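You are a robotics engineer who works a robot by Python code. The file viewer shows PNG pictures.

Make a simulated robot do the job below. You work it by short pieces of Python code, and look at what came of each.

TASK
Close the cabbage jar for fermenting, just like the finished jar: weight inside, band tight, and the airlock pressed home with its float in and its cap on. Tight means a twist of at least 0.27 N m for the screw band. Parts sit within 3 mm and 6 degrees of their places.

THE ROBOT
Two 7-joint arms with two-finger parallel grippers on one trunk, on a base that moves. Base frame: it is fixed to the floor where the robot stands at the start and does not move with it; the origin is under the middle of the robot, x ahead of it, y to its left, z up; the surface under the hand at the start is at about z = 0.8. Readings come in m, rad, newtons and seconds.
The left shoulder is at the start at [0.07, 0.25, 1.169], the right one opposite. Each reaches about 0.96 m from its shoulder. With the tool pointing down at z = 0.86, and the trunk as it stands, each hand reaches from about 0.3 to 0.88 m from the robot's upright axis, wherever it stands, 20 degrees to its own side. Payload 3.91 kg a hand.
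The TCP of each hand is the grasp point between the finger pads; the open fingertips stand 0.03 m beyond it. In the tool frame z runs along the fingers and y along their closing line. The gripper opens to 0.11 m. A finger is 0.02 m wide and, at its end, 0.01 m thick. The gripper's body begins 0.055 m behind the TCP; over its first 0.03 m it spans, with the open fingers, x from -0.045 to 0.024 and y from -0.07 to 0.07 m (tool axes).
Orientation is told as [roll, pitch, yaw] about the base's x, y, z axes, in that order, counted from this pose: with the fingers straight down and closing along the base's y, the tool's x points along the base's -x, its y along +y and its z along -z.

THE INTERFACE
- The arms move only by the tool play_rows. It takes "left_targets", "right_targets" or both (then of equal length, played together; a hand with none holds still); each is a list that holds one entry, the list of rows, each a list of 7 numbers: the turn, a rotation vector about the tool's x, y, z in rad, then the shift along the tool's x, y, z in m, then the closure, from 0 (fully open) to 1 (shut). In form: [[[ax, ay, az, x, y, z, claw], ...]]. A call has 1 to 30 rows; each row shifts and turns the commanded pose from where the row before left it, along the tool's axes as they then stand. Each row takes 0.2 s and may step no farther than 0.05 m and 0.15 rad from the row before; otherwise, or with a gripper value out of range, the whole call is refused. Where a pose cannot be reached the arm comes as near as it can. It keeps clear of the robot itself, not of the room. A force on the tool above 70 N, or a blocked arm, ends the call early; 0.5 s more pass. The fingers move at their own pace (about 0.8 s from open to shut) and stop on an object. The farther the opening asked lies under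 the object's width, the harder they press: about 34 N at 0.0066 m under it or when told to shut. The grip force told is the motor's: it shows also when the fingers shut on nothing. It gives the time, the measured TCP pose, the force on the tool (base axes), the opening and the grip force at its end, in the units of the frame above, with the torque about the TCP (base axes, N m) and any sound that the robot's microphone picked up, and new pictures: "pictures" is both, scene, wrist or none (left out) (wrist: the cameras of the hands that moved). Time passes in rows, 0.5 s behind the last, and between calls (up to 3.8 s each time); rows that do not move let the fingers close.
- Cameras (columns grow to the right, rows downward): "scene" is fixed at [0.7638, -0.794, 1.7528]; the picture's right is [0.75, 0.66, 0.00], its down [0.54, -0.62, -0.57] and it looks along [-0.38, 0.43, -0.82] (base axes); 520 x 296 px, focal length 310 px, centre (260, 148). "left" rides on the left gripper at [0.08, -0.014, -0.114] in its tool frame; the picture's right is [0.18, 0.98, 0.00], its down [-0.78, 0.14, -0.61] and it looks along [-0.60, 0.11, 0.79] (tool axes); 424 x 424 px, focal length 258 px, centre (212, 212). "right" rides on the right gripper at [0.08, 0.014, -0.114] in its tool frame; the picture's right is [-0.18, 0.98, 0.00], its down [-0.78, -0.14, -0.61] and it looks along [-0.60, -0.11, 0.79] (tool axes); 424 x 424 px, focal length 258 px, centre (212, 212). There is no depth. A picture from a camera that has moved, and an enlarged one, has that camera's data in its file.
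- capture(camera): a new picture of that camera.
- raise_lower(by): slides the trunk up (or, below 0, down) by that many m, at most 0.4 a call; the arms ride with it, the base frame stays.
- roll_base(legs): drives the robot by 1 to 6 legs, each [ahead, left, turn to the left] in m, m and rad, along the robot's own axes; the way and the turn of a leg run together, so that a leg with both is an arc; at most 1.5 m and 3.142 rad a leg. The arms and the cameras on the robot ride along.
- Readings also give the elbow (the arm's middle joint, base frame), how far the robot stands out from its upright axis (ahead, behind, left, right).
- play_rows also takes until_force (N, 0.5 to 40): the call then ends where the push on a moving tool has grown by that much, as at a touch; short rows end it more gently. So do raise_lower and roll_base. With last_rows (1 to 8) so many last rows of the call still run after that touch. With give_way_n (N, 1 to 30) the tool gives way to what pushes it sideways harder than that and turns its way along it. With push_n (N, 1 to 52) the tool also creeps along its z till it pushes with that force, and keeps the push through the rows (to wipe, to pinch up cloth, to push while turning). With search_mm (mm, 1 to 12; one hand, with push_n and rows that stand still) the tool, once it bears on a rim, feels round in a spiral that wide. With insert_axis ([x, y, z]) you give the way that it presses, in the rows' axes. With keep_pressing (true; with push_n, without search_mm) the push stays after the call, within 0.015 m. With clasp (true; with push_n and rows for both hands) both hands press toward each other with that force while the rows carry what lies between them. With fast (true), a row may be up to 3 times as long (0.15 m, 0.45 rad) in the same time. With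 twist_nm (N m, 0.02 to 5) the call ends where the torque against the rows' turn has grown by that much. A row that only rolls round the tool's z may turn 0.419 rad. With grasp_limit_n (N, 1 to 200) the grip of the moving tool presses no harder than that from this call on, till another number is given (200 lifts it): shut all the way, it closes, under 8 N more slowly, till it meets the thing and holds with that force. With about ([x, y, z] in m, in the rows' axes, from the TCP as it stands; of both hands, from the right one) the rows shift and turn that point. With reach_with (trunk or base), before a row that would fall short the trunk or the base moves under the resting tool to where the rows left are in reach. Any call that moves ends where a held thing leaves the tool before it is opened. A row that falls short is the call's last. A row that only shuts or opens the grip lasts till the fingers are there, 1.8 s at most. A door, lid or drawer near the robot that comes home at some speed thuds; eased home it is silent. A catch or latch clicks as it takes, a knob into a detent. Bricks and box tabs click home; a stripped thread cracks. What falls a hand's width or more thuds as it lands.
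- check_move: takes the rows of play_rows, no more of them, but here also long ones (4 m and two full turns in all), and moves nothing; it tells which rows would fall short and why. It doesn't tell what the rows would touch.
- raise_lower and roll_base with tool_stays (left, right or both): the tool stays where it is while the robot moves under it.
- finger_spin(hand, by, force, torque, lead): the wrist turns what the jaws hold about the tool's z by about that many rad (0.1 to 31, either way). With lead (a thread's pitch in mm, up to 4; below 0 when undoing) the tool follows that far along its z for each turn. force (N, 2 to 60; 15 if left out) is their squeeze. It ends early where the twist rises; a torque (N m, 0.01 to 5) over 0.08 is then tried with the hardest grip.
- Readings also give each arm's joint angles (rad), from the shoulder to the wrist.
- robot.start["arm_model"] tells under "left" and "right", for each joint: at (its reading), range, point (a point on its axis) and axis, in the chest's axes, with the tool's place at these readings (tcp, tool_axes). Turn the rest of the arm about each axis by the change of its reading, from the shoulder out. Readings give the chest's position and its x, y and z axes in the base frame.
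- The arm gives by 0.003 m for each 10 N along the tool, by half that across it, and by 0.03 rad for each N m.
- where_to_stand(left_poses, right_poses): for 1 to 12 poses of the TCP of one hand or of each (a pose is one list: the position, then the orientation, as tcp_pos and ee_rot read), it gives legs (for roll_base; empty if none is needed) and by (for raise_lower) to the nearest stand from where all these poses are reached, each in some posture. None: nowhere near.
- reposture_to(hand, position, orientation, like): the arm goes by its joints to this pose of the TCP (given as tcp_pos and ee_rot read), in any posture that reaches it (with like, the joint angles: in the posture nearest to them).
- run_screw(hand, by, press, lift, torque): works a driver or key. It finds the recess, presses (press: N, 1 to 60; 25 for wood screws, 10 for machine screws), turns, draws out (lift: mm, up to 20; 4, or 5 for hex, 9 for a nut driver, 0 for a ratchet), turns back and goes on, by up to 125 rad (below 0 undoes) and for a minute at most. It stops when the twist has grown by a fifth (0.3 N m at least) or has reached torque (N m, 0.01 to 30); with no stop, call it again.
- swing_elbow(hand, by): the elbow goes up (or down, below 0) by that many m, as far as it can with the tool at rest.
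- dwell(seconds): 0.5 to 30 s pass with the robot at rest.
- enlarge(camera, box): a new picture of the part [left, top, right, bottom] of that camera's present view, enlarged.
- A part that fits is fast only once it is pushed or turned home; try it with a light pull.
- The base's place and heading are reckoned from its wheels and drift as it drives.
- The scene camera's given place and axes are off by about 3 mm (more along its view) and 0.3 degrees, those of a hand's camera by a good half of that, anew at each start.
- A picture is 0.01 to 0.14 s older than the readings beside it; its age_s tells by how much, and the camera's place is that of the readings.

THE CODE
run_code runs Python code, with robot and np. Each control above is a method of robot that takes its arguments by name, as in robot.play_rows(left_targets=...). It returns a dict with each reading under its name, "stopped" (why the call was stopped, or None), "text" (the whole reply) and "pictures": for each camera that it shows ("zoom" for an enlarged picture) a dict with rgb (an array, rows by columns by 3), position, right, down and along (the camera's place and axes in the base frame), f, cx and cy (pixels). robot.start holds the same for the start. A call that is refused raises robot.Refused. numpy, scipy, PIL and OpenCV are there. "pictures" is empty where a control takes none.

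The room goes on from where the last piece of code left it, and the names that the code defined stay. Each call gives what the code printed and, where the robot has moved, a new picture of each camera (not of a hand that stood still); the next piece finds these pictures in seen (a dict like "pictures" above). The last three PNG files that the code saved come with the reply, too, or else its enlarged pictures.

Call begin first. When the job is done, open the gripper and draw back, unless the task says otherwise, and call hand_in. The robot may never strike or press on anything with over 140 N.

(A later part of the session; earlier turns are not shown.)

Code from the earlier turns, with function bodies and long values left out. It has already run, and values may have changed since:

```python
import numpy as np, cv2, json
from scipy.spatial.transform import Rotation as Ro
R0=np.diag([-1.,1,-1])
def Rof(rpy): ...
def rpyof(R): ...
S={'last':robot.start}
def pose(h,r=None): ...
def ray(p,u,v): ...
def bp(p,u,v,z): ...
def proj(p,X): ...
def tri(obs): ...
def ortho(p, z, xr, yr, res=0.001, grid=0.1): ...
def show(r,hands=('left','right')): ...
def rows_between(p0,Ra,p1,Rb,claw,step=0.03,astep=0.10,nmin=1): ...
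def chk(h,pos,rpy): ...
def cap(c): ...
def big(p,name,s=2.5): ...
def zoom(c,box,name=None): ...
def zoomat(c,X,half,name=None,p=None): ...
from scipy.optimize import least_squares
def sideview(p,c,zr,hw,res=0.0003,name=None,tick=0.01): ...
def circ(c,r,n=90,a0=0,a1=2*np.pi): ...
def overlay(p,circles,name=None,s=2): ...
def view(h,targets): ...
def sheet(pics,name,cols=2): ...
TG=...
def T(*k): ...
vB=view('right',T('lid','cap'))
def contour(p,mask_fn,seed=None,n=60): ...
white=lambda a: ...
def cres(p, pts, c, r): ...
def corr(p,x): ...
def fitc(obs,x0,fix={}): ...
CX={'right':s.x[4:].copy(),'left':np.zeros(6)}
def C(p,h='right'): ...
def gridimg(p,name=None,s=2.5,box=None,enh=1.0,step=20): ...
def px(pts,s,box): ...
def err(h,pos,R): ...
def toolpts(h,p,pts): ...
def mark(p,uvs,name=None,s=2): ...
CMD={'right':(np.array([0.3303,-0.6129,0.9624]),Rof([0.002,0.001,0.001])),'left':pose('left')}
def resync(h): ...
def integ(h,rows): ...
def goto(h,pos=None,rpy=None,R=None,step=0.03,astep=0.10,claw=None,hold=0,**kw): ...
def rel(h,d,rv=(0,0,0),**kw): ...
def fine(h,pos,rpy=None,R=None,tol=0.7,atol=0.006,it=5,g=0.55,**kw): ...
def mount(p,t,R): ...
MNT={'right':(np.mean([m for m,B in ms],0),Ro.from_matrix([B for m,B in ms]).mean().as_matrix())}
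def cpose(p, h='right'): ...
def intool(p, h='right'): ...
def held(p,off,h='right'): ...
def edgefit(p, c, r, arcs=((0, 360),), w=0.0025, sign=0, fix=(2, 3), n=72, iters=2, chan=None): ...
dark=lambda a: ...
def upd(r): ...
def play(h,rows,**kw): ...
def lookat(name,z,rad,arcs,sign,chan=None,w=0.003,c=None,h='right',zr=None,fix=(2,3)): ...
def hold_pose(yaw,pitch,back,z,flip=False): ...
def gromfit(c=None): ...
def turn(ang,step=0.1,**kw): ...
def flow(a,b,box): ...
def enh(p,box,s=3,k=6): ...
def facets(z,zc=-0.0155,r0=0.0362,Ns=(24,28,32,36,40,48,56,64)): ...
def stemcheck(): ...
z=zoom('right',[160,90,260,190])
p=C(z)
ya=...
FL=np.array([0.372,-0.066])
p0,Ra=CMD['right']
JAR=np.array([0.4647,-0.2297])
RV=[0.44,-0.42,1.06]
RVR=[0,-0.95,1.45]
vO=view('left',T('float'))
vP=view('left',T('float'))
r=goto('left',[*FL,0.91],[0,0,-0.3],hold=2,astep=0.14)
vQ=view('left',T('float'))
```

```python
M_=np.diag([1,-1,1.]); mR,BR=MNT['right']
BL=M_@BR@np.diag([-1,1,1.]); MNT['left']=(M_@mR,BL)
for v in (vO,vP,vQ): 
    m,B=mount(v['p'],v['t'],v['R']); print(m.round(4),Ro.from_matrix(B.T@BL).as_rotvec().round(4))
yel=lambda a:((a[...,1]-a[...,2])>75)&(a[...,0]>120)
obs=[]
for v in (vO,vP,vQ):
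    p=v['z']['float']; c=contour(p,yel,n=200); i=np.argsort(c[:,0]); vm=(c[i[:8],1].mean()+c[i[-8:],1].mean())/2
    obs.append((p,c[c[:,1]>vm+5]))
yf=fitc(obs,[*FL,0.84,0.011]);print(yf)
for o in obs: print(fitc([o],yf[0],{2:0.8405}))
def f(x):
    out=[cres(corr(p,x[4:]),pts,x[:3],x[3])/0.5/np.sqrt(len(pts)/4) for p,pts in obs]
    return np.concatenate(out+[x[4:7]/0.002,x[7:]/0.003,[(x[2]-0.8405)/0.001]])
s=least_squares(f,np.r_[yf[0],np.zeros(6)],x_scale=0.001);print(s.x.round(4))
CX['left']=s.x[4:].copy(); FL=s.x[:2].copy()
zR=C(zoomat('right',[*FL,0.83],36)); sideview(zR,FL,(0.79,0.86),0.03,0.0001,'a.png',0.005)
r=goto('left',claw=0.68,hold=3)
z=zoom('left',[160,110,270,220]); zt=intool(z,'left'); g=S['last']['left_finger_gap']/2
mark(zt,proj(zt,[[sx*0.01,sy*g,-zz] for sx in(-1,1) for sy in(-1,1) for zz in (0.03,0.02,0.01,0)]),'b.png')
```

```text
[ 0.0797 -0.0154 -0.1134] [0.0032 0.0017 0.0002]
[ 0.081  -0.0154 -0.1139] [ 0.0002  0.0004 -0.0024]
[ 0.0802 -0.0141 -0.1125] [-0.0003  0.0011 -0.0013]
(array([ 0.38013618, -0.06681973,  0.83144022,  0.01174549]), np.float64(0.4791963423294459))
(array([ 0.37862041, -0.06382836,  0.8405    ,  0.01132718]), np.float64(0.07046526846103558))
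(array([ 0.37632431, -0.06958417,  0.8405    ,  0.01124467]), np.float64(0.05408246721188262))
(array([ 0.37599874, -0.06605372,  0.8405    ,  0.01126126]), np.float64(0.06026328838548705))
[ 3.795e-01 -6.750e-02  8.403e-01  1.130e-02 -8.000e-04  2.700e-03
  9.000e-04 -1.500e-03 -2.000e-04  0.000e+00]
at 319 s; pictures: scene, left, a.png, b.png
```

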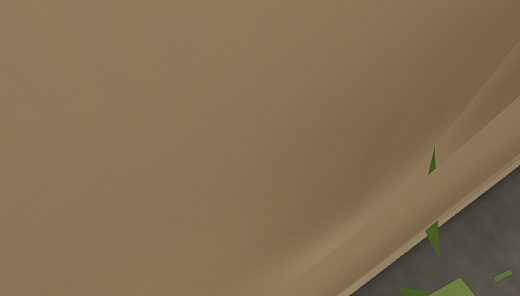

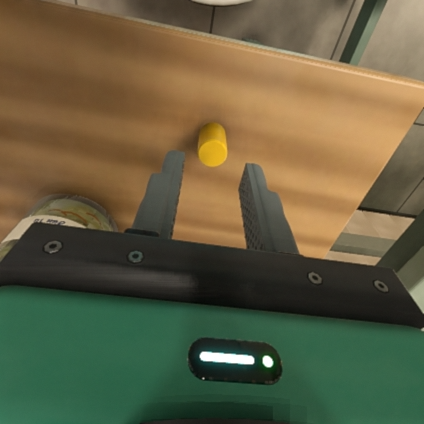

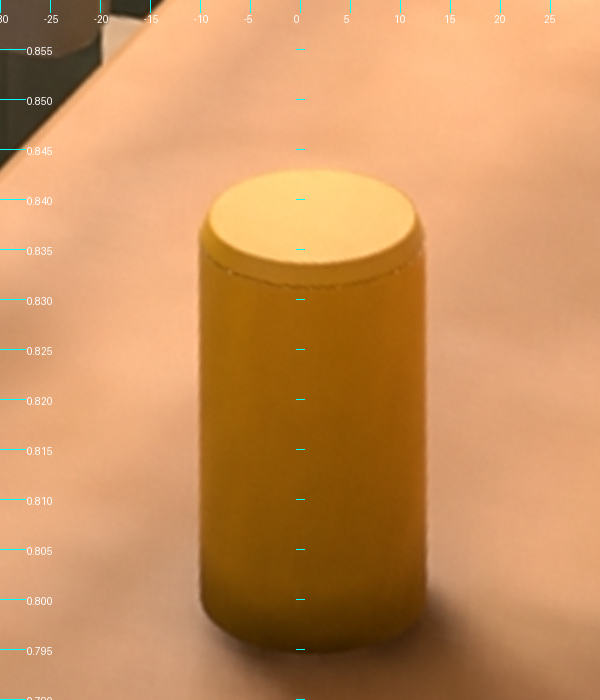

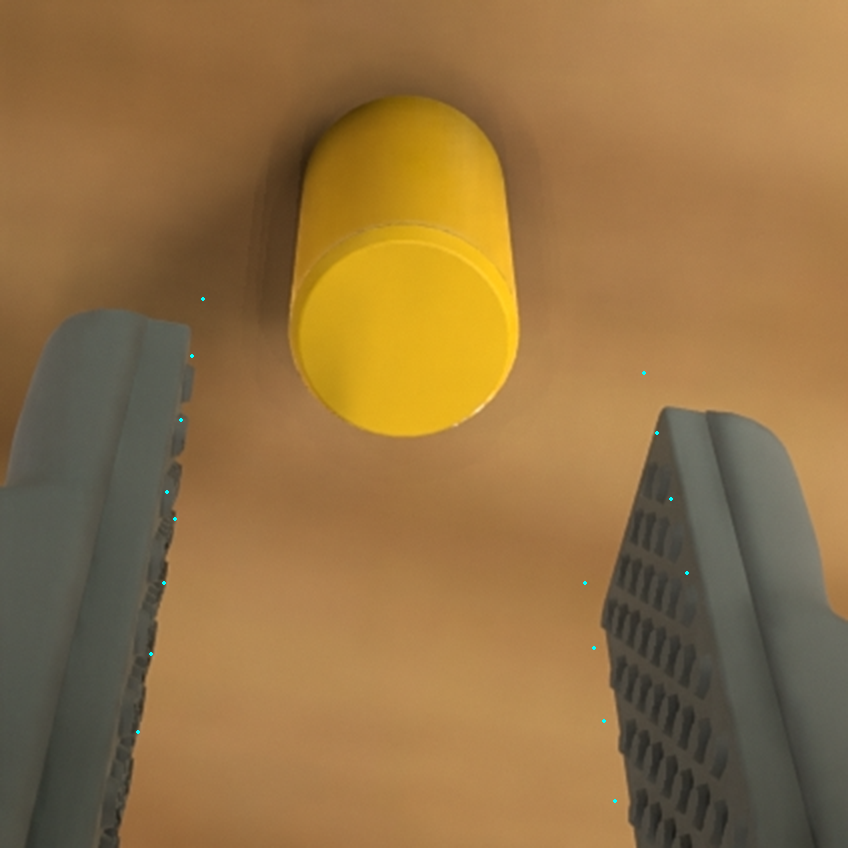

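```python
tips=np.array([(188,325),(663,407),(603,620)])/2.; gg=g+0.001
tp=np.array([[-0.01,-gg,-0.03],[-0.01,gg,-0.03],[0.01,gg,-0.03]])
def f(x):
    CX['left']=x[4:]
    out=[cres(corr(p,x[4:]),pts,x[:3],x[3])/0.7/np.sqrt(len(pts)/4) for p,pts in obs]
    return np.concatenate(out+[x[4:7]/0.002,x[7:]/0.003,[(x[2]-0.8365)/0.002],(proj(intool(z,'left'),tp)-tips).ravel()/3])
s=least_squares(f,np.r_[yf[0],np.zeros(6)],x_scale=0.001);print(s.x.round(4),s.fun[-6:].round(2))
CX['left']=s.x[4:].copy(); FL=s.x[:2].copy(); FZ=s.x[2]
resync('left')
r=goto('left',[*FL,0.878],[0,0,-0.3],step=0.01,hold=2); show(r,['left'])
def floatfit():
    z=zoom('left',[165,120,265,220]); zt=intool(z,'left'); t,R=cpose(z,'left')
    c=contour(z,yel,n=200); i=np.argsort(c[:,0]); vm=(c[i[:8],1].mean()+c[i[-8:],1].mean())/2
    y,e=fitc([(zt,c[c[:,1]>vm+5])],[0,0,FZ-t[2],0.0114],{2:FZ-t[2]}); d=R@R0@np.r_[y[:2],0]
    print('float in tool',y.round(4),round(e,2),'move mm',(d*1000).round(1),t.round(4)); return zt,y,d
zt,y,d=floatfit()
zR=C(zoomat('right',[*FL,0.84],36)); sideview(zR,FL,(0.80,0.88),0.035,0.0001,'a.png',0.005)
```

```text
[ 3.795e-01 -6.760e-02  8.349e-01  1.130e-02 -1.000e-03  1.000e-04
  2.400e-03 -8.000e-04 -0.000e+00 -1.000e-04] [ 0.36  0.41 -0.36 -0.21 -0.46 -0.77]
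t 320.3 stopped: None
  left pos [0.3778, -0.0671, 0.8781] rot [-0.004, -0.001, -0.306] F [0.2, -0.3, -0.1] T [0.02, -0.02, 0.03] gap 0.0353 grip 0.1
     q [1.887, -0.098, -2.243, 1.969, -1.513, 0.808, -1.513] elbow [0.4509, 0.1967, 1.3227]
float in tool [-0.0004  0.0006 -0.0434  0.0121] 0.78 move mm [-0.2  0.6 -0. ] [ 0.3794 -0.0672  0.8784]
at 320 s; pictures: scene, left, a.png
```

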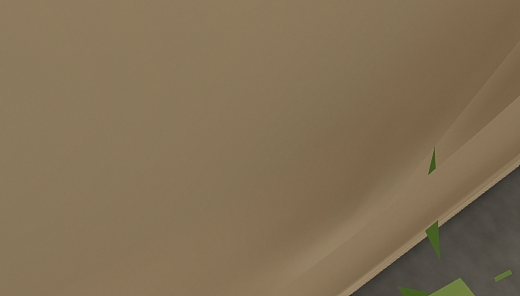

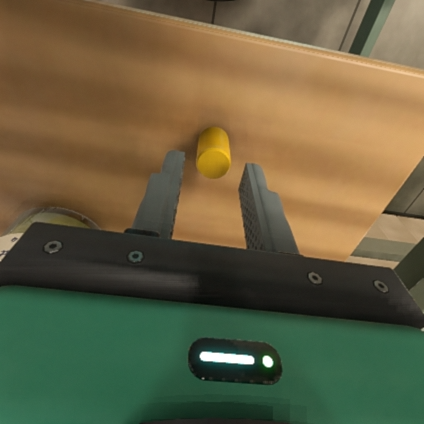

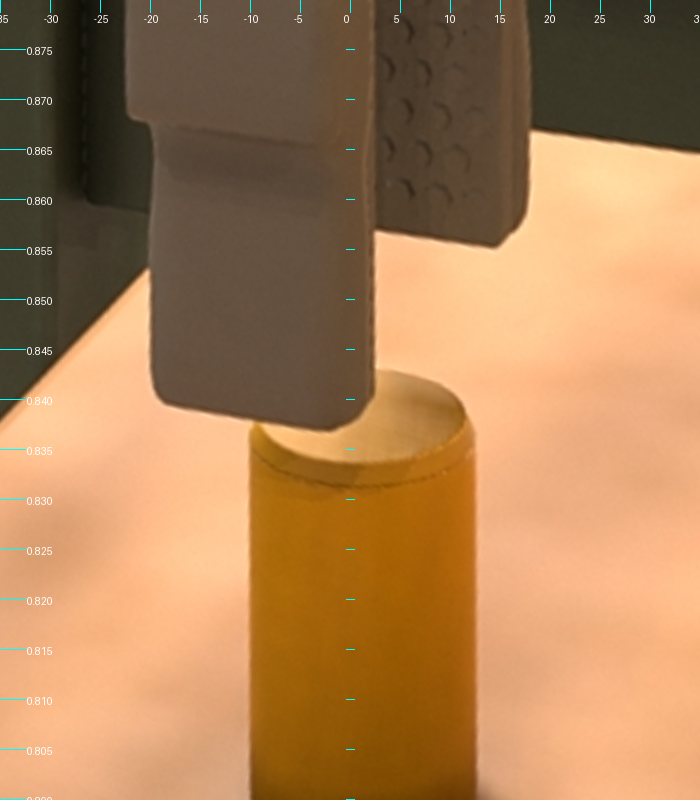

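```python
r=rel('left',[0.001,0.0004,-0.018],step=0.003,until_force=2.5,hold=1); show(r,['left'])
zR=C(zoomat('right',[*FL,0.84],36)); a=sideview(zR,FL,(0.80,0.88),0.03,0.00012,None,0.005)
r=goto('left',claw=1.0,hold=6,grasp_limit_n=7); show(r,['left'])
r=goto('left',claw=1.0,hold=2,grasp_limit_n=14); show(r,['left'])
r=rel('left',[0,0,0.03],step=0.006,hold=2); show(r,['left'])
zR=C(zoomat('right',[*FL,0.86],36)); b=sideview(zR,FL,(0.82,0.90),0.03,0.00012,None,0.005)
sheet([a,b],'a.png')
zF=zoom('left',[165,120,265,220]); gridimg(zF,'b.png',2,None,1.5)
```

```text
t 322.1 stopped: None
  left pos [0.3785, -0.0664, 0.8602] rot [-0.004, -0.001, -0.306] F [0.2, -0.1, -0.4] T [-0.04, -0.01, 0.0] gap 0.0353 grip 0.0
     q [1.859, -0.119, -2.278, 1.946, -1.543, 0.78, -1.497] elbow [0.4535, 0.1865, 1.3123]
t 325.4 stopped: None
  left pos [0.3795, -0.0657, 0.8603] rot [-0.001, -0.005, -0.306] F [-0.8, -0.5, 1.5] T [-0.04, 0.0, 0.0] gap 0.0226 grip 9.1
     q [1.861, -0.119, -2.279, 1.948, -1.546, 0.784, -1.496] elbow [0.4535, 0.1865, 1.3123]
t 326.1 stopped: None
  left pos [0.3796, -0.0657, 0.8603] rot [-0.001, -0.003, -0.306] F [-0.7, 0.2, 2.5] T [0.04, -0.01, 0.0] gap 0.0225 grip 12.7
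     q [1.859, -0.119, -2.279, 1.946, -1.543, 0.785, -1.499] elbow [0.4535, 0.1865, 1.3123]
t 327.8 stopped: None
  left pos [0.3802, -0.0676, 0.8911] rot [-0.001, -0.003, -0.306] F [0.2, 0.3, -0.9] T [0.03, -0.03, -0.01] gap 0.0225 grip 13.1
     q [1.908, -0.087, -2.227, 1.977, -1.485, 0.822, -1.529] elbow [0.4495, 0.1993, 1.3324]
at 328 s; pictures: scene, left, a.png, b.png
```

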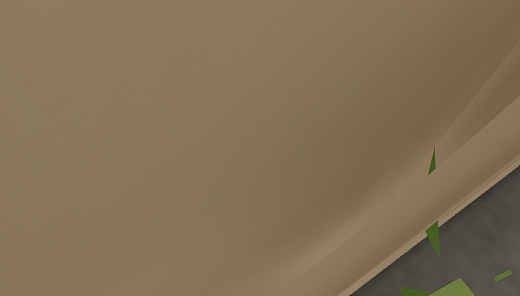

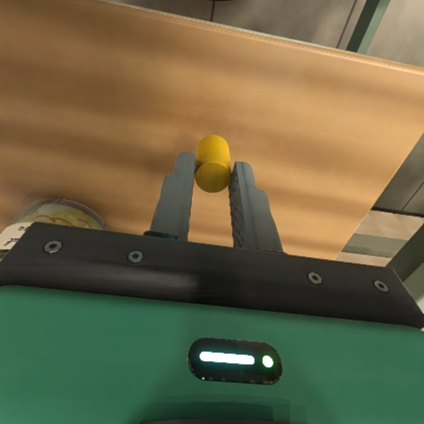

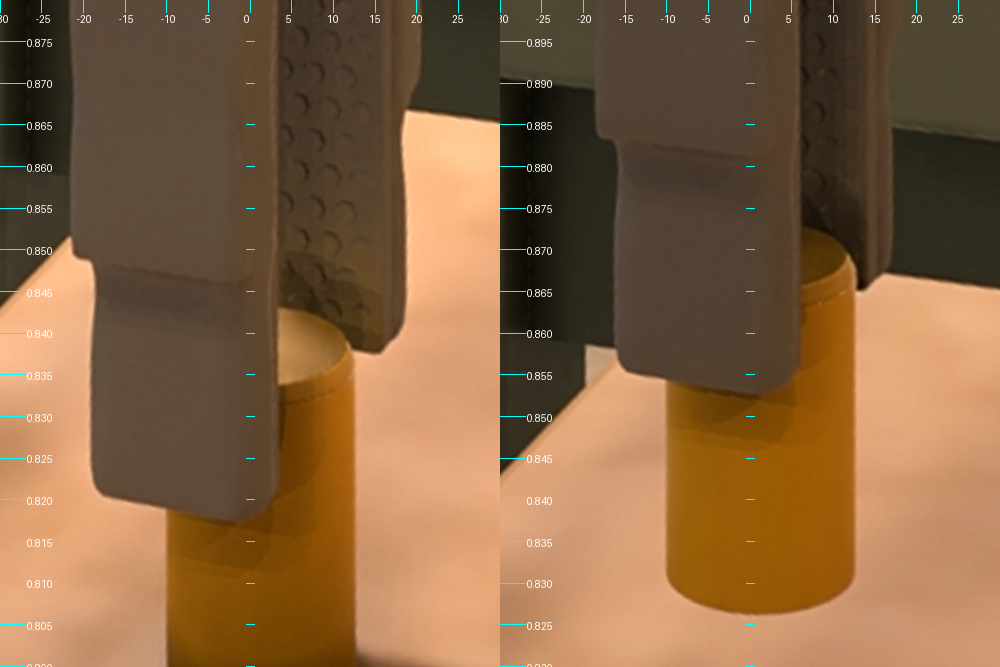

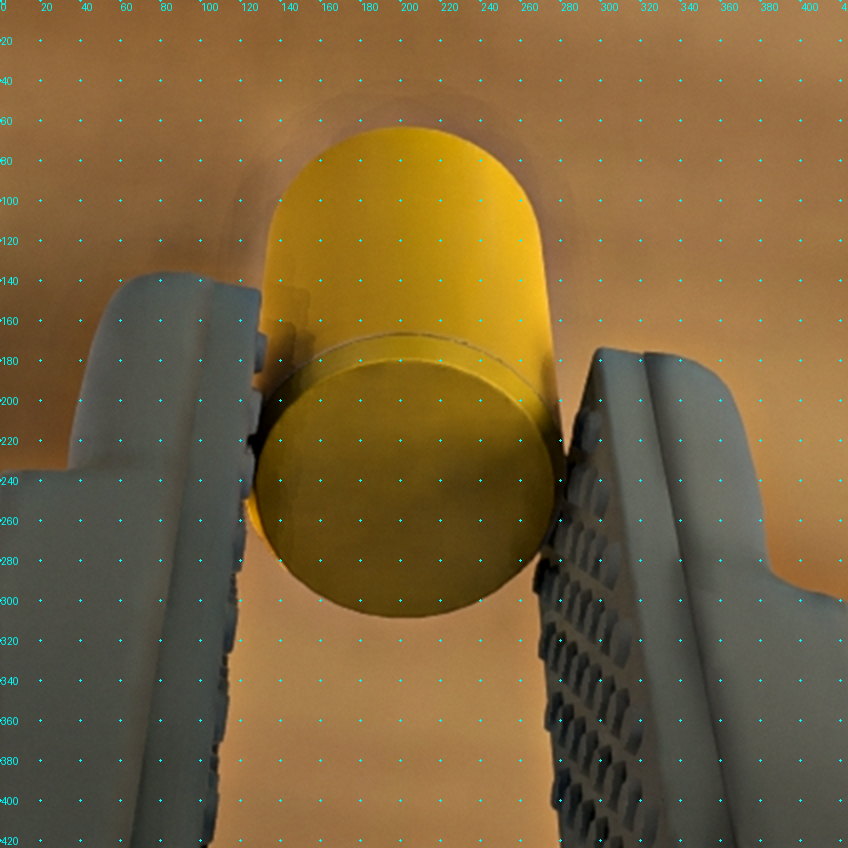

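```python
r=goto('left',[*FL,1.145],[0,0,-0.3])
print(chk('left',[*JAR,1.145],[0,0,-0.3]))
r=goto('left',[*JAR,1.145],[0,0,-0.3],step=0.02)
r=goto('left',[*JAR,1.128],[0,0,-0.3],step=0.006,hold=2); show(r)
zR=C(zoomat('right',[*JAR,1.06],40)); sideview(zR,JAR,(1.01,1.11),0.035,0.0001,'a.png',0.005)
zF=zoom('left',[165,100,265,200]); gridimg(zF,'b.png',2,None,2.0)
```

```text
every row is in reach
t 333.9 stopped: None
  left pos [0.4617, -0.2299, 1.1297] rot [-0.001, -0.003, -0.306] F [0.6, -0.4, -0.9] T [0.01, 0.02, -0.03] gap 0.0225 grip 13.2
     q [2.094, -0.25, -1.84, 1.367, -0.977, 1.321, -1.977] elbow [0.4038, 0.1331, 1.3998]
  right pos [0.4401, -0.419, 1.0606] rot [-0.002, -0.954, 1.451] F [0.1, -0.4, -1.0] T [0.0, -0.01, 0.01] gap 0.1095 grip 0.1
     q [-0.637, 1.424, 0.627, 1.923, 2.365, -1.271, -1.323] elbow [0.0556, -0.6488, 1.166]
at 334 s; pictures: scene, left, a.png, b.png
```

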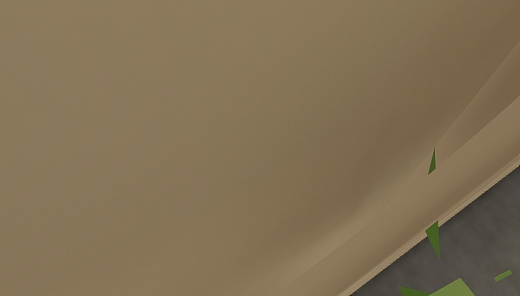

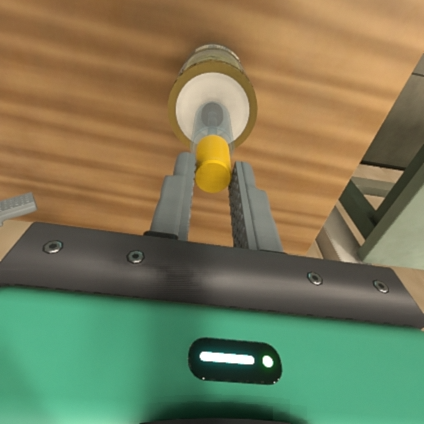

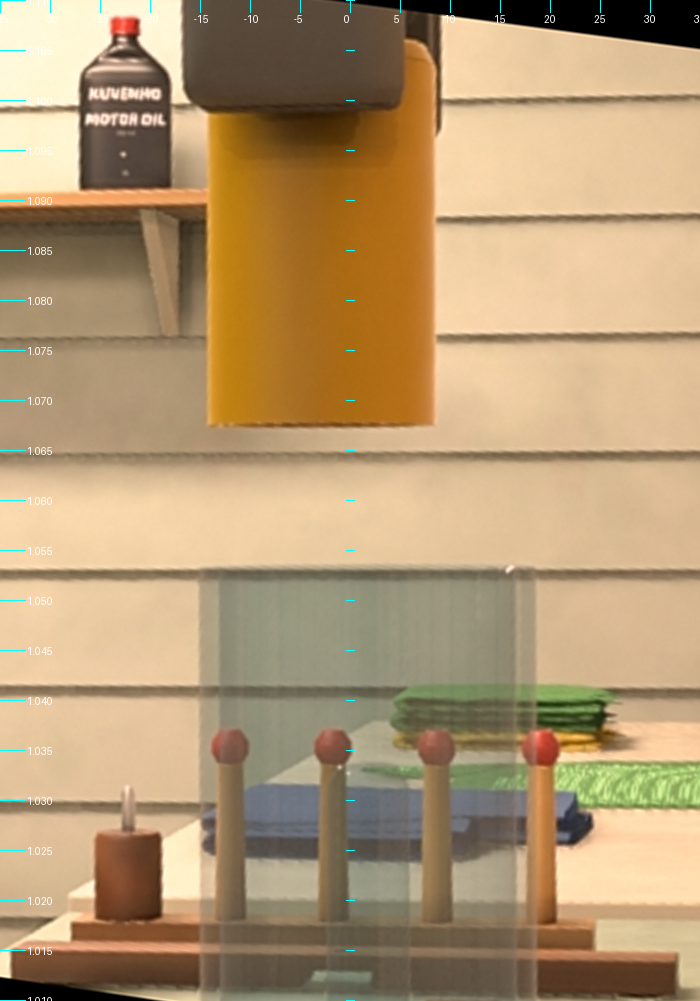

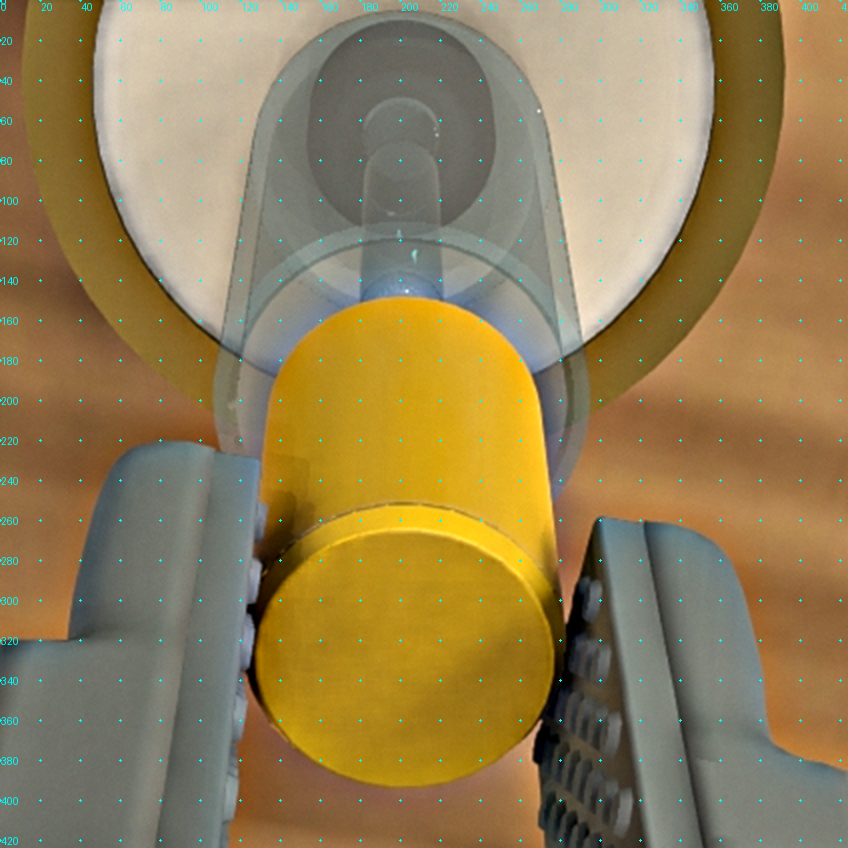

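```python
r=rel('left',[0.0045,-0.0009,-0.011],step=0.004,hold=2); show(r,['left'])
zR=C(zoomat('right',[*JAR,1.05],40)); sideview(zR,JAR,(1.01,1.10),0.035,0.0001,'a.png',0.005)
zF=zoom('left',[165,100,265,200]); gridimg(zF,'b.png',2,None,2.0)
```

```text
t 334.9 stopped: None
  left pos [0.4666, -0.2299, 1.1178] rot [-0.001, -0.003, -0.306] F [-0.1, -0.9, -0.4] T [-0.01, -0.01, 0.0] gap 0.0225 grip 13.5
     q [2.075, -0.257, -1.852, 1.356, -0.99, 1.312, -1.983] elbow [0.4054, 0.1315, 1.3953]
at 335 s; pictures: scene, left, a.png, b.png
```

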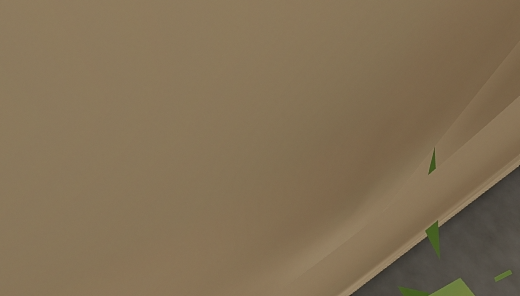

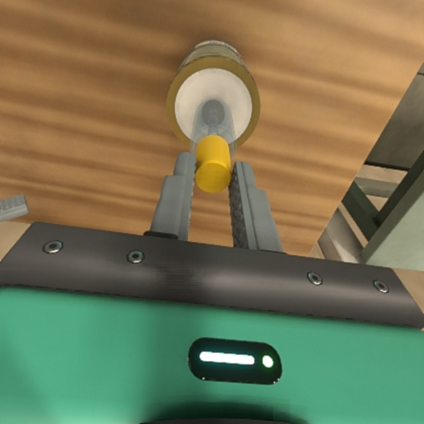

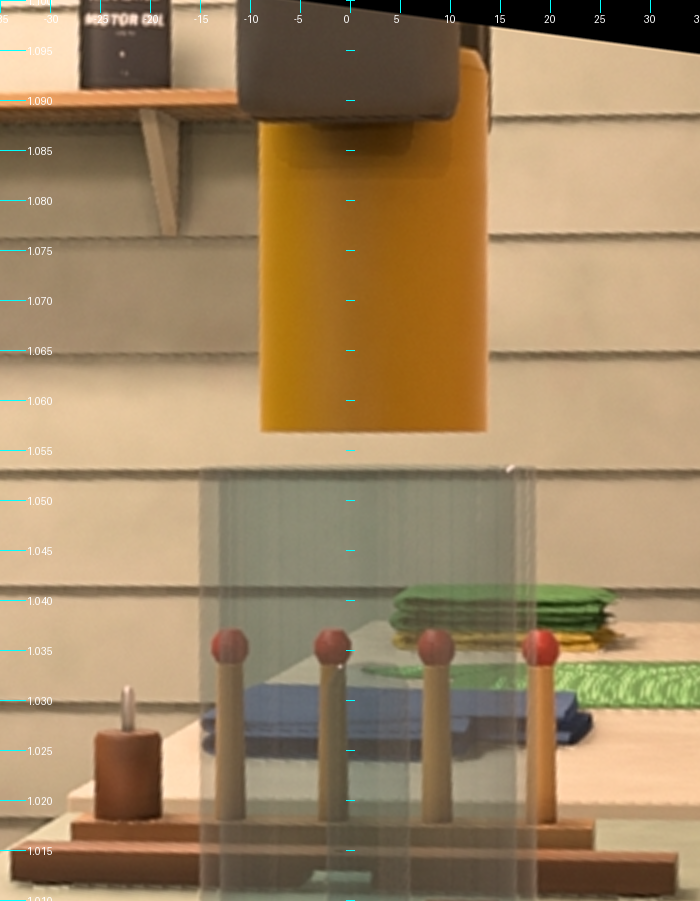

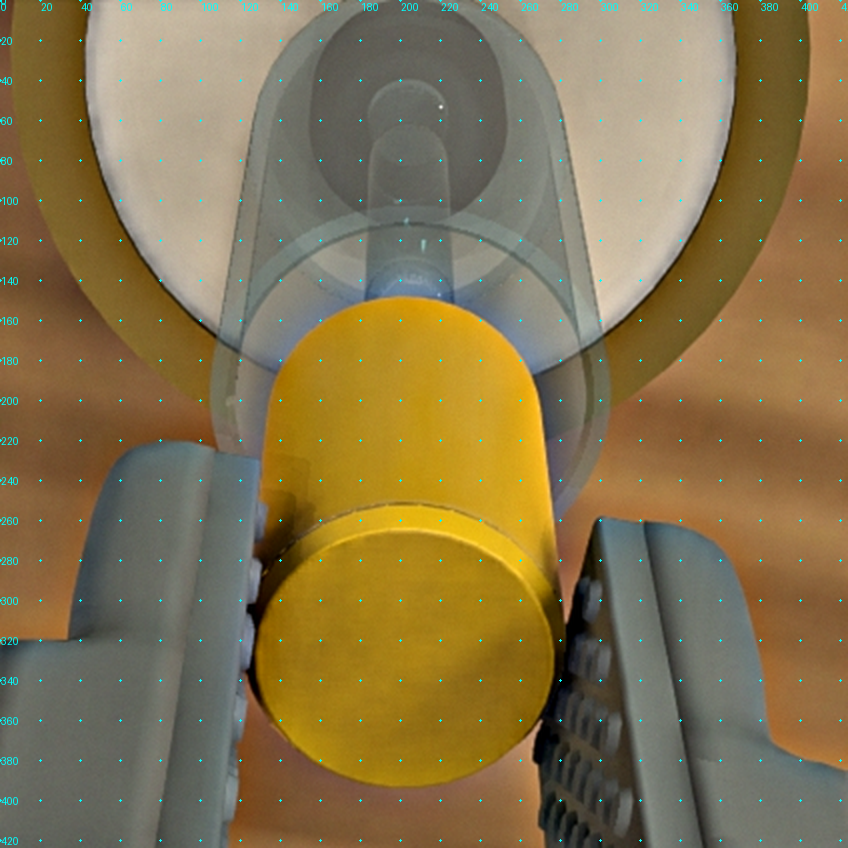

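```python
r=rel('left',[-0.0003,0.0003,-0.0315],step=0.002,until_force=2.5,hold=2); show(r,['left'])
zR=C(zoomat('right',[*JAR,1.04],40)); sideview(zR,JAR,(0.995,1.085),0.035,0.0001,'a.png',0.005)
zF=zoom('left',[165,120,265,220]); gridimg(zF,'b.png',2,None,2.0)
```

```text
t 338.7 stopped: None
  left pos [0.466, -0.2302, 1.0857] rot [-0.001, -0.003, -0.306] F [0.3, 1.1, 0.0] T [-0.02, 0.02, 0.0] gap 0.0225 grip 12.9
     q [2.033, -0.265, -1.885, 1.375, -1.026, 1.267, -1.963] elbow [0.4162, 0.1258, 1.3749]
at 339 s; pictures: scene, left, a.png, b.png
```

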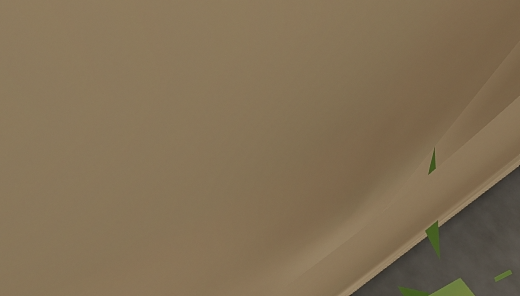

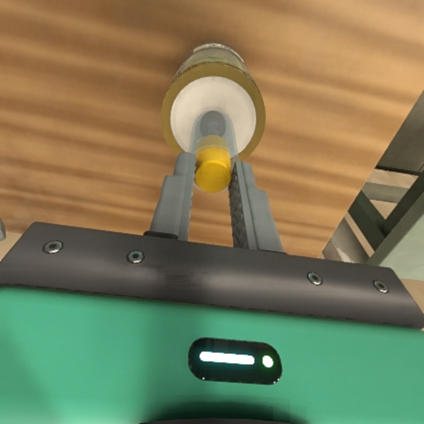

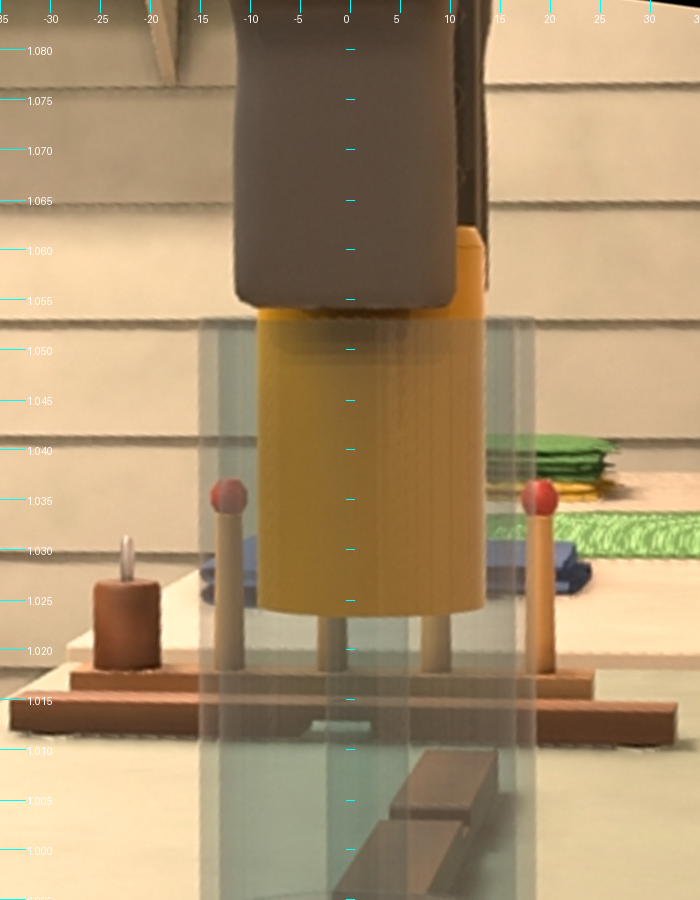

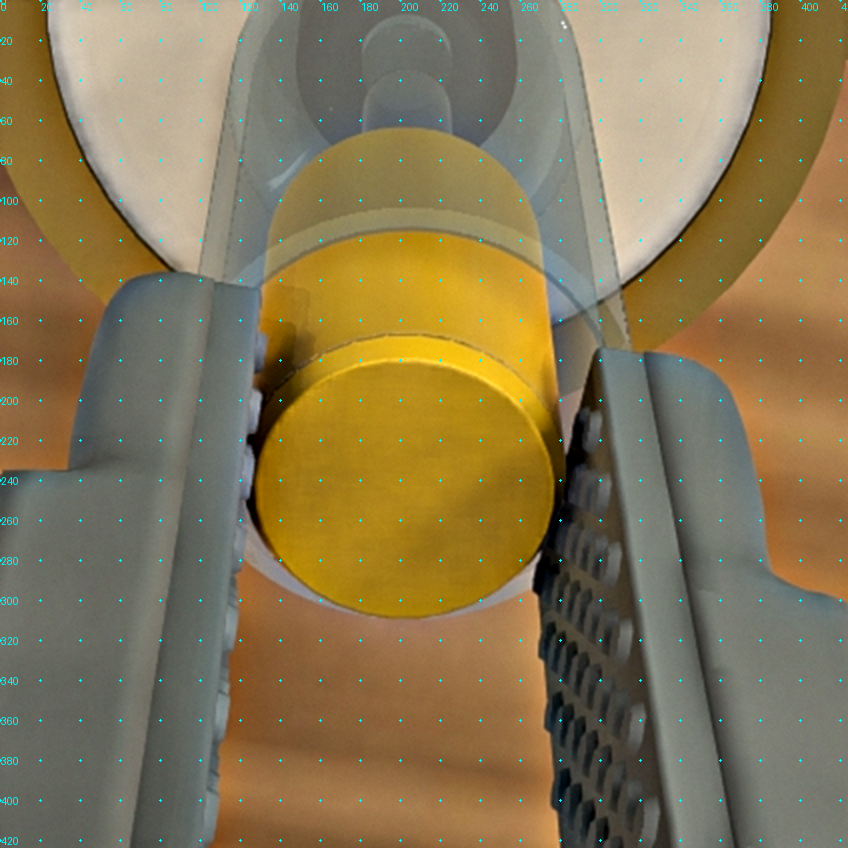

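```python
r=goto('left',claw=0.75,hold=5); show(r,['left'])
r=rel('left',[0,0,0.04],step=0.008,hold=2)
zR=C(zoomat('right',[*JAR,1.02],45)); sideview(zR,JAR,(0.97,1.07),0.035,0.00011,'a.png',0.005)
zF=zoom('left',[165,90,265,190]); gridimg(zF,'b.png',2,None,2.0)
```

```text
t 340.3 stopped: None
  left pos [0.4659, -0.2299, 1.0857] rot [0.002, -0.001, -0.305] F [-0.1, -0.5, -0.8] T [0.03, -0.03, 0.0] gap 0.0276 grip 0.1
     q [2.033, -0.265, -1.885, 1.375, -1.026, 1.267, -1.965] elbow [0.4162, 0.1258, 1.3749]
at 342 s; pictures: scene, left, a.png, b.png
```

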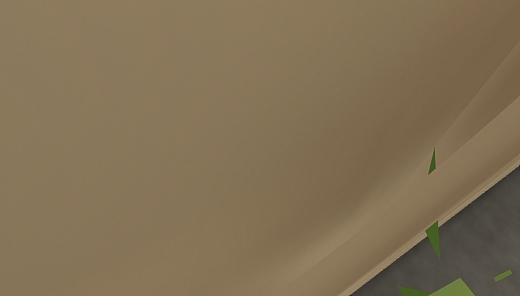

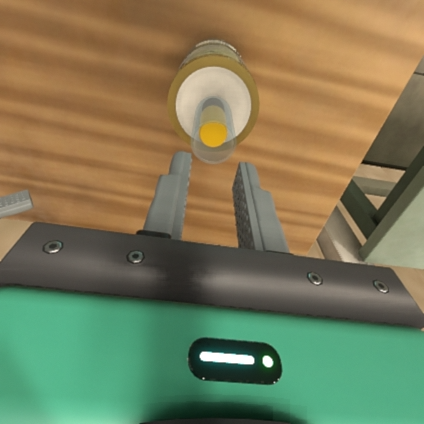

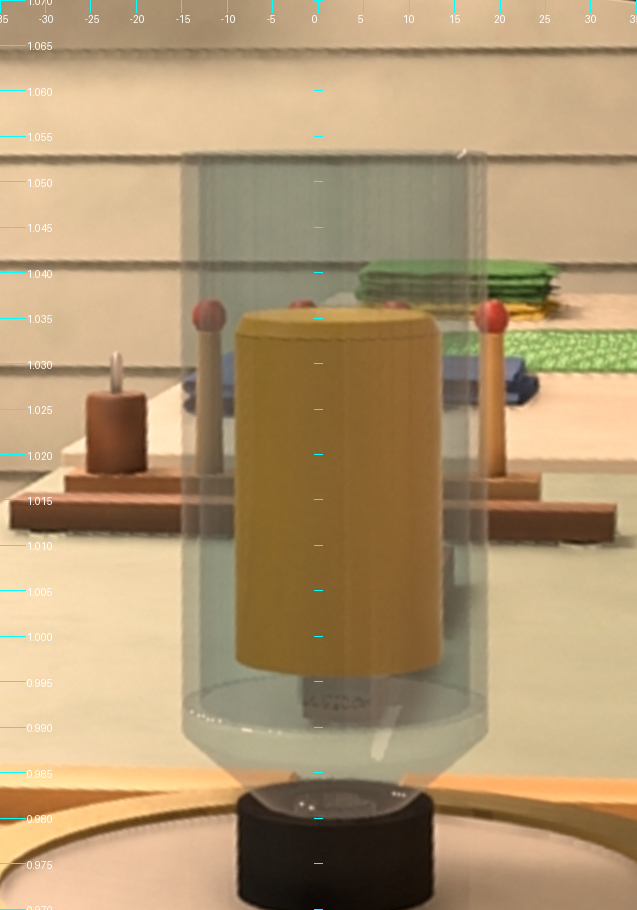

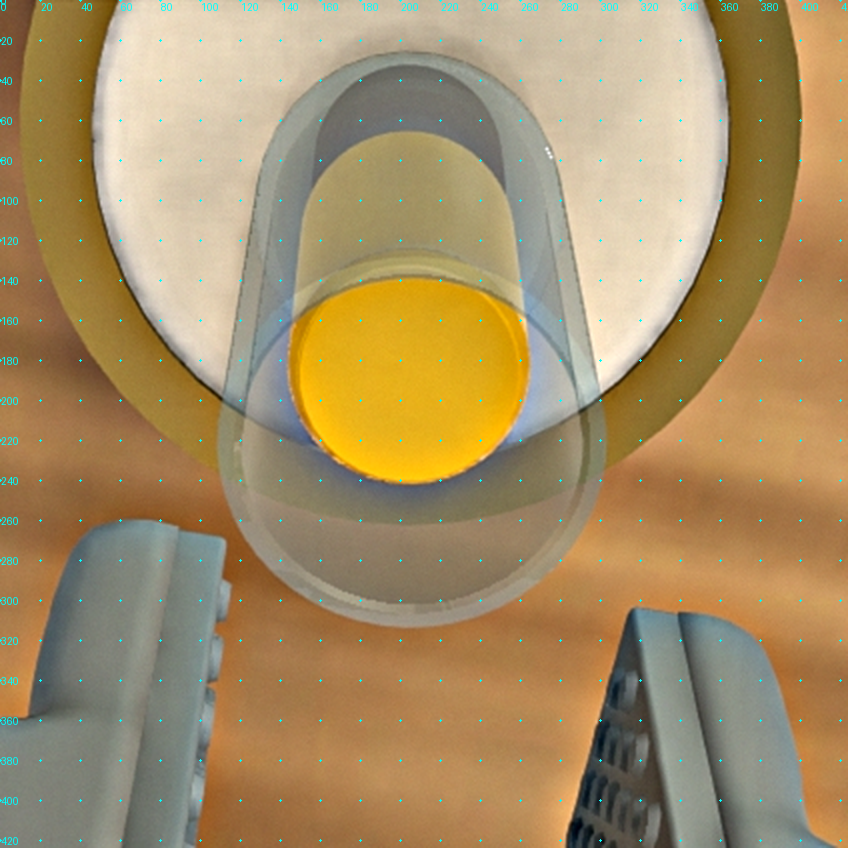

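```python
r=goto('left',[0.43,-0.06,1.13],[0,0,-0.5],claw=0.0)
LV=[0.445,-0.05,1.055]; LVR=[0,-0.97,-1.45]
print(chk('left',LV,LVR))
r=goto('left',LV,LVR,hold=1); show(r,['left'])
CAP=np.array([0.70,-0.343])
r=goto('right',[0.56,-0.44,1.08],[0,0,0.3]); 
r=goto('right',[CAP[0],CAP[1],1.0],[0,0,0],claw=0.45); show(r,['right'])
print(chk('right',[*CAP,0.83],[0,0,0]))
big(cap('right'),'a.png',1.5)
```

```text
every row is in reach
t 347.0 stopped: None
  left pos [0.4439, -0.0493, 1.0557] rot [0.007, -0.974, -1.459] F [-0.6, 0.4, -0.5] T [-0.01, 0.03, 0.01] gap 0.1095 grip 0.1
     q [1.813, 0.588, -1.988, 2.21, -1.974, 0.276, -2.686] elbow [0.4062, 0.4572, 1.2861]
t 352.8 stopped: None
  right pos [0.7007, -0.3436, 1.001] rot [-0.005, -0.002, -0.003] F [0.1, -0.3, -0.3] T [-0.01, 0.0, 0.03] gap 0.0607 grip 0.0
     q [-1.136, 2.527, 0.723, 1.323, 2.094, -1.134, 0.443] elbow [0.3781, -0.4672, 1.3418]
right hand would fall short: row 1, 2, 3, 4 (row 1: joint 1, 2 at its end (1 is at the shoulder); short by 0.016 m and 0.0 rad; another posture of the arm reaches the last pose; with reach_with the robot looks for a place from which the rows are in reach)
at 353 s; pictures: scene, right, left, a.png
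```

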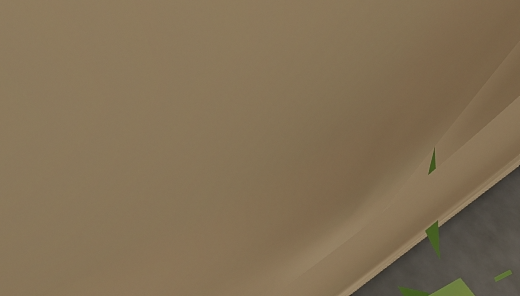

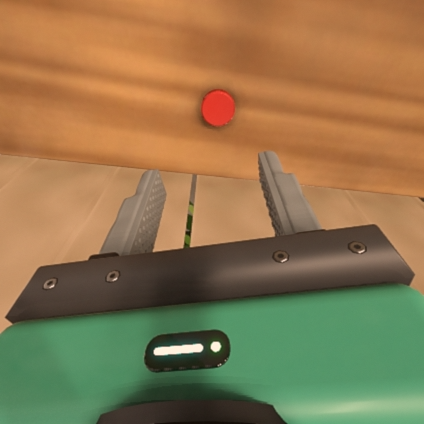

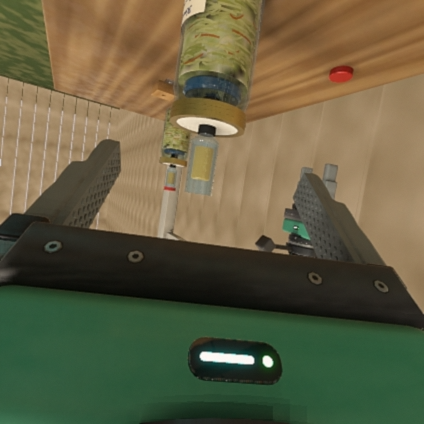

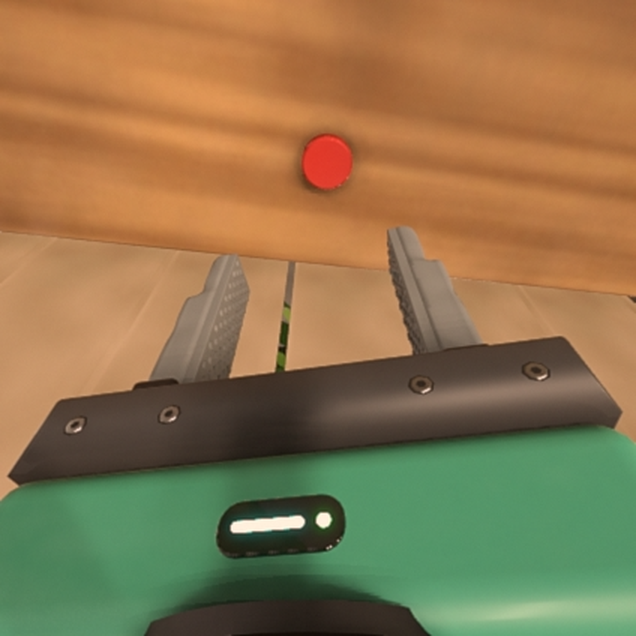

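```python
red=lambda a:(a[...,0]>110)&(a[...,1]<0.42*a[...,0])
r=upd(robot.raise_lower(by=-0.17,tool_stays='both')); resync('right');resync('left'); show(r)
print(chk('right',[*CAP,0.83],[0,0,0]))
r=goto('right',[CAP[0],CAP[1]+0.006,0.89],[0,0,0],step=0.02,hold=2); show(r,['right'])
TG['cap']=([0.70,-0.336,0.81],0.03)
vR=view('right',T('cap'))
gridimg(vR['z']['cap'],'a.png',2.2,None,1.5)
gridimg(vB['z']['cap'],'b.png',3,(110,110,350,330),1.5)
```

```text
t 355.9 stopped: None
  left pos [0.4433, -0.0493, 1.0558] rot [0.002, -0.975, -1.454] F [-0.4, 0.6, -0.2] T [-0.01, 0.0, 0.0] gap 0.1095 grip 0.0
     q [1.808, 0.646, -1.468, 2.168, -1.401, 0.695, -2.997] elbow [0.3925, 0.4752, 1.1223]
  right pos [0.7003, -0.3437, 1.0013] rot [-0.005, -0.002, -0.003] F [-0.8, -0.5, -0.1] T [-0.01, -0.02, 0.03] gap 0.0607 grip 0.1
     q [-0.925, 2.538, 0.792, 1.243, 2.178, -1.424, 0.391] elbow [0.3462, -0.4665, 1.2335]
every row is in reach
t 357.9 stopped: None
  right pos [0.7002, -0.336, 0.8901] rot [0.002, 0.006, -0.004] F [1.0, -0.1, 0.2] T [-0.02, 0.0, -0.01] gap 0.0607 grip 0.0
     q [-1.061, 2.527, 0.757, 1.316, 2.126, -1.239, 0.438] elbow [0.3686, -0.4689, 1.1956]
at 358 s; pictures: scene, right, a.png, b.png
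```

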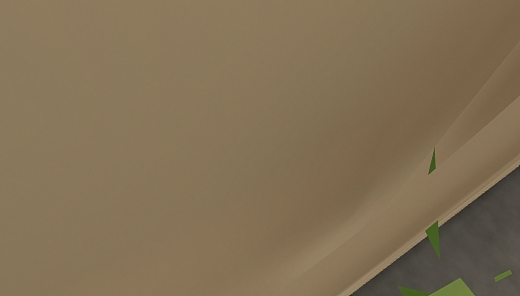

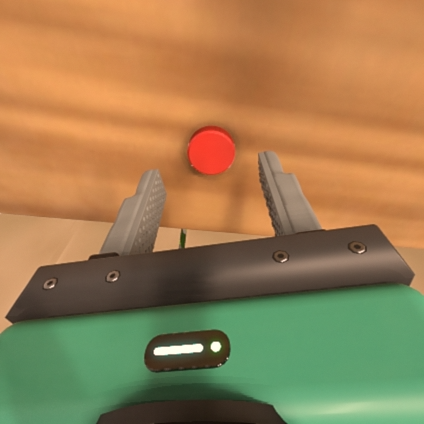

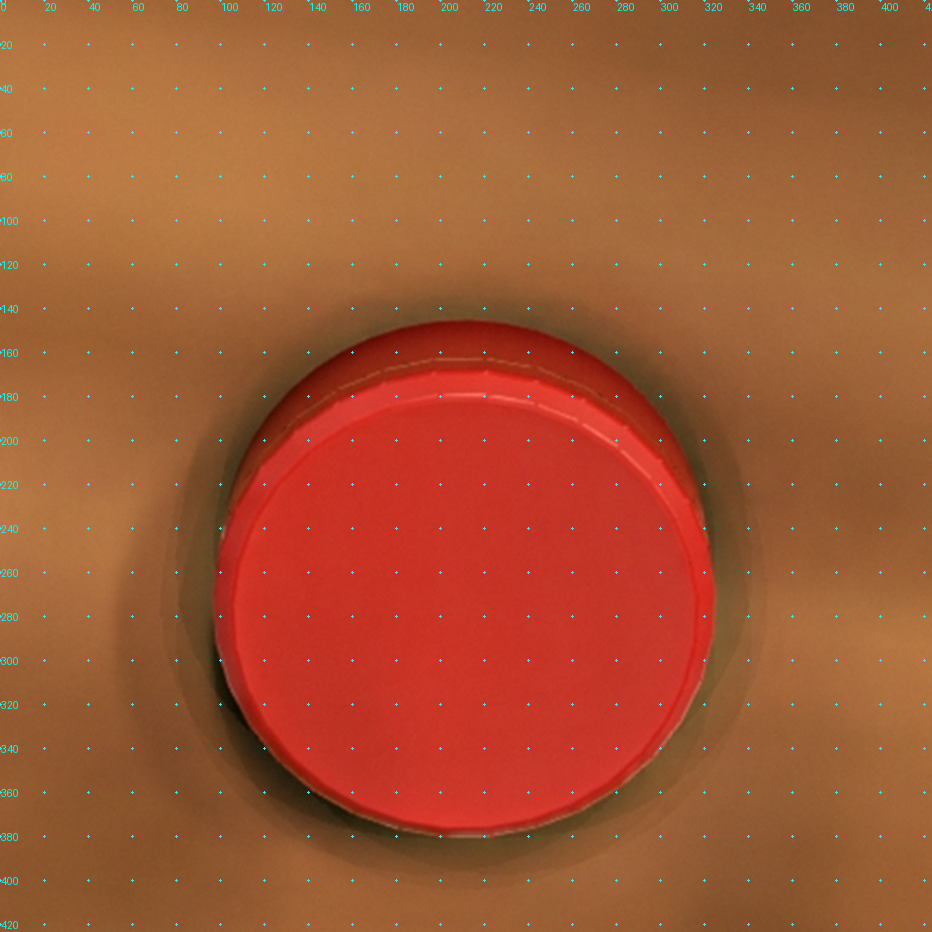

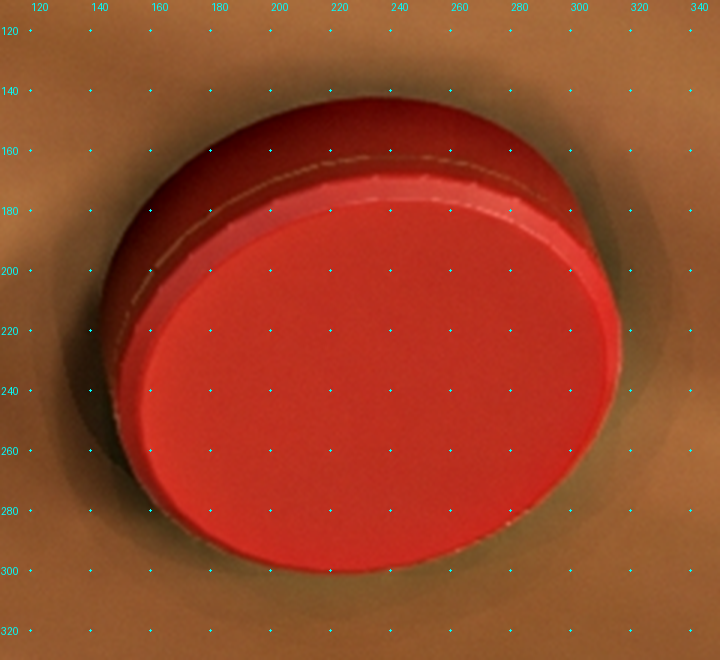

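```python
a=C(vR['z']['cap']); b=C(vB['z']['cap'])
sh=[(a,px([(214,610),(262,467),(385,383),(465,371),(585,400),(686,497),(714,600),(680,725),(590,808),(465,838),(340,808),(250,725)],2.2,(0,0))),
    (b,px([(117,410),(163,282),(280,198),(400,175),(520,198),(600,275),(622,350)],3,(110,110)))]
bo=[(a,px([(250,440),(340,358),(465,320),(590,355),(675,440)],2.2,(0,0))),(b,px([(108,265),(165,175),(270,115),(375,97),(490,120),(570,190)],3,(110,110)))]
yc=fitc(sh,[0.70,-0.336,0.811,0.019]);print(yc)
yc1=fitc(sh[:1],yc[0],{2:yc[0][2]});print(yc1)
print('bottom',fitc(bo[:1],[0,0,0.8,0],{0:yc1[0][0],1:yc1[0][1],3:yc1[0][3]}))
CAP=yc1[0][:2]; CZ=yc[0][2]; CR=yc[0][3]
t,R=cpose(vR['p']); print((CAP-t[:2])*1000)
r=rel('right',[*(CAP-t[:2]),-0.045],[-0.001,-0.004,0],step=0.01,hold=1); show(r,['right'])
y,p0,p=lookat('cap',CZ,CR,((-100,100),),1,(-0.5,1,0),c=CAP,w=0.003,zr=0.03)
overlay(p,[(y[:3],CR)],'a.png')
```

```text
(array([ 0.71154322, -0.33693817,  0.80700627,  0.01956396]), np.float64(0.2944832910460698))
(array([ 0.711713  , -0.33710149,  0.80700627,  0.01946607]), np.float64(0.04349253311179426))
bottom (array([ 0.711713  , -0.33710149,  0.79644107,  0.01946607]), np.float64(0.14787380643147177))
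[ 9.65588054 -1.27167702]
t 359.5 stopped: None
  right pos [0.7089, -0.3388, 0.8452] rot [0.0, -0.004, -0.003] F [-0.6, 0.5, 0.4] T [-0.01, -0.03, -0.02] gap 0.0607 grip 0.0
     q [-1.138, 2.539, 0.749, 1.288, 2.105, -1.166, 0.431] elbow [0.3845, -0.462, 1.1726]
cap [ 0.7103 -0.3381  0.807   0.0196] rms 0.08 40 | tcp [ 0.7092 -0.3381  0.8452] [ 0.001 -0.005 -0.004] target-tcp mm [1.1 0. ]
at 359 s; pictures: scene, right, a.png
```

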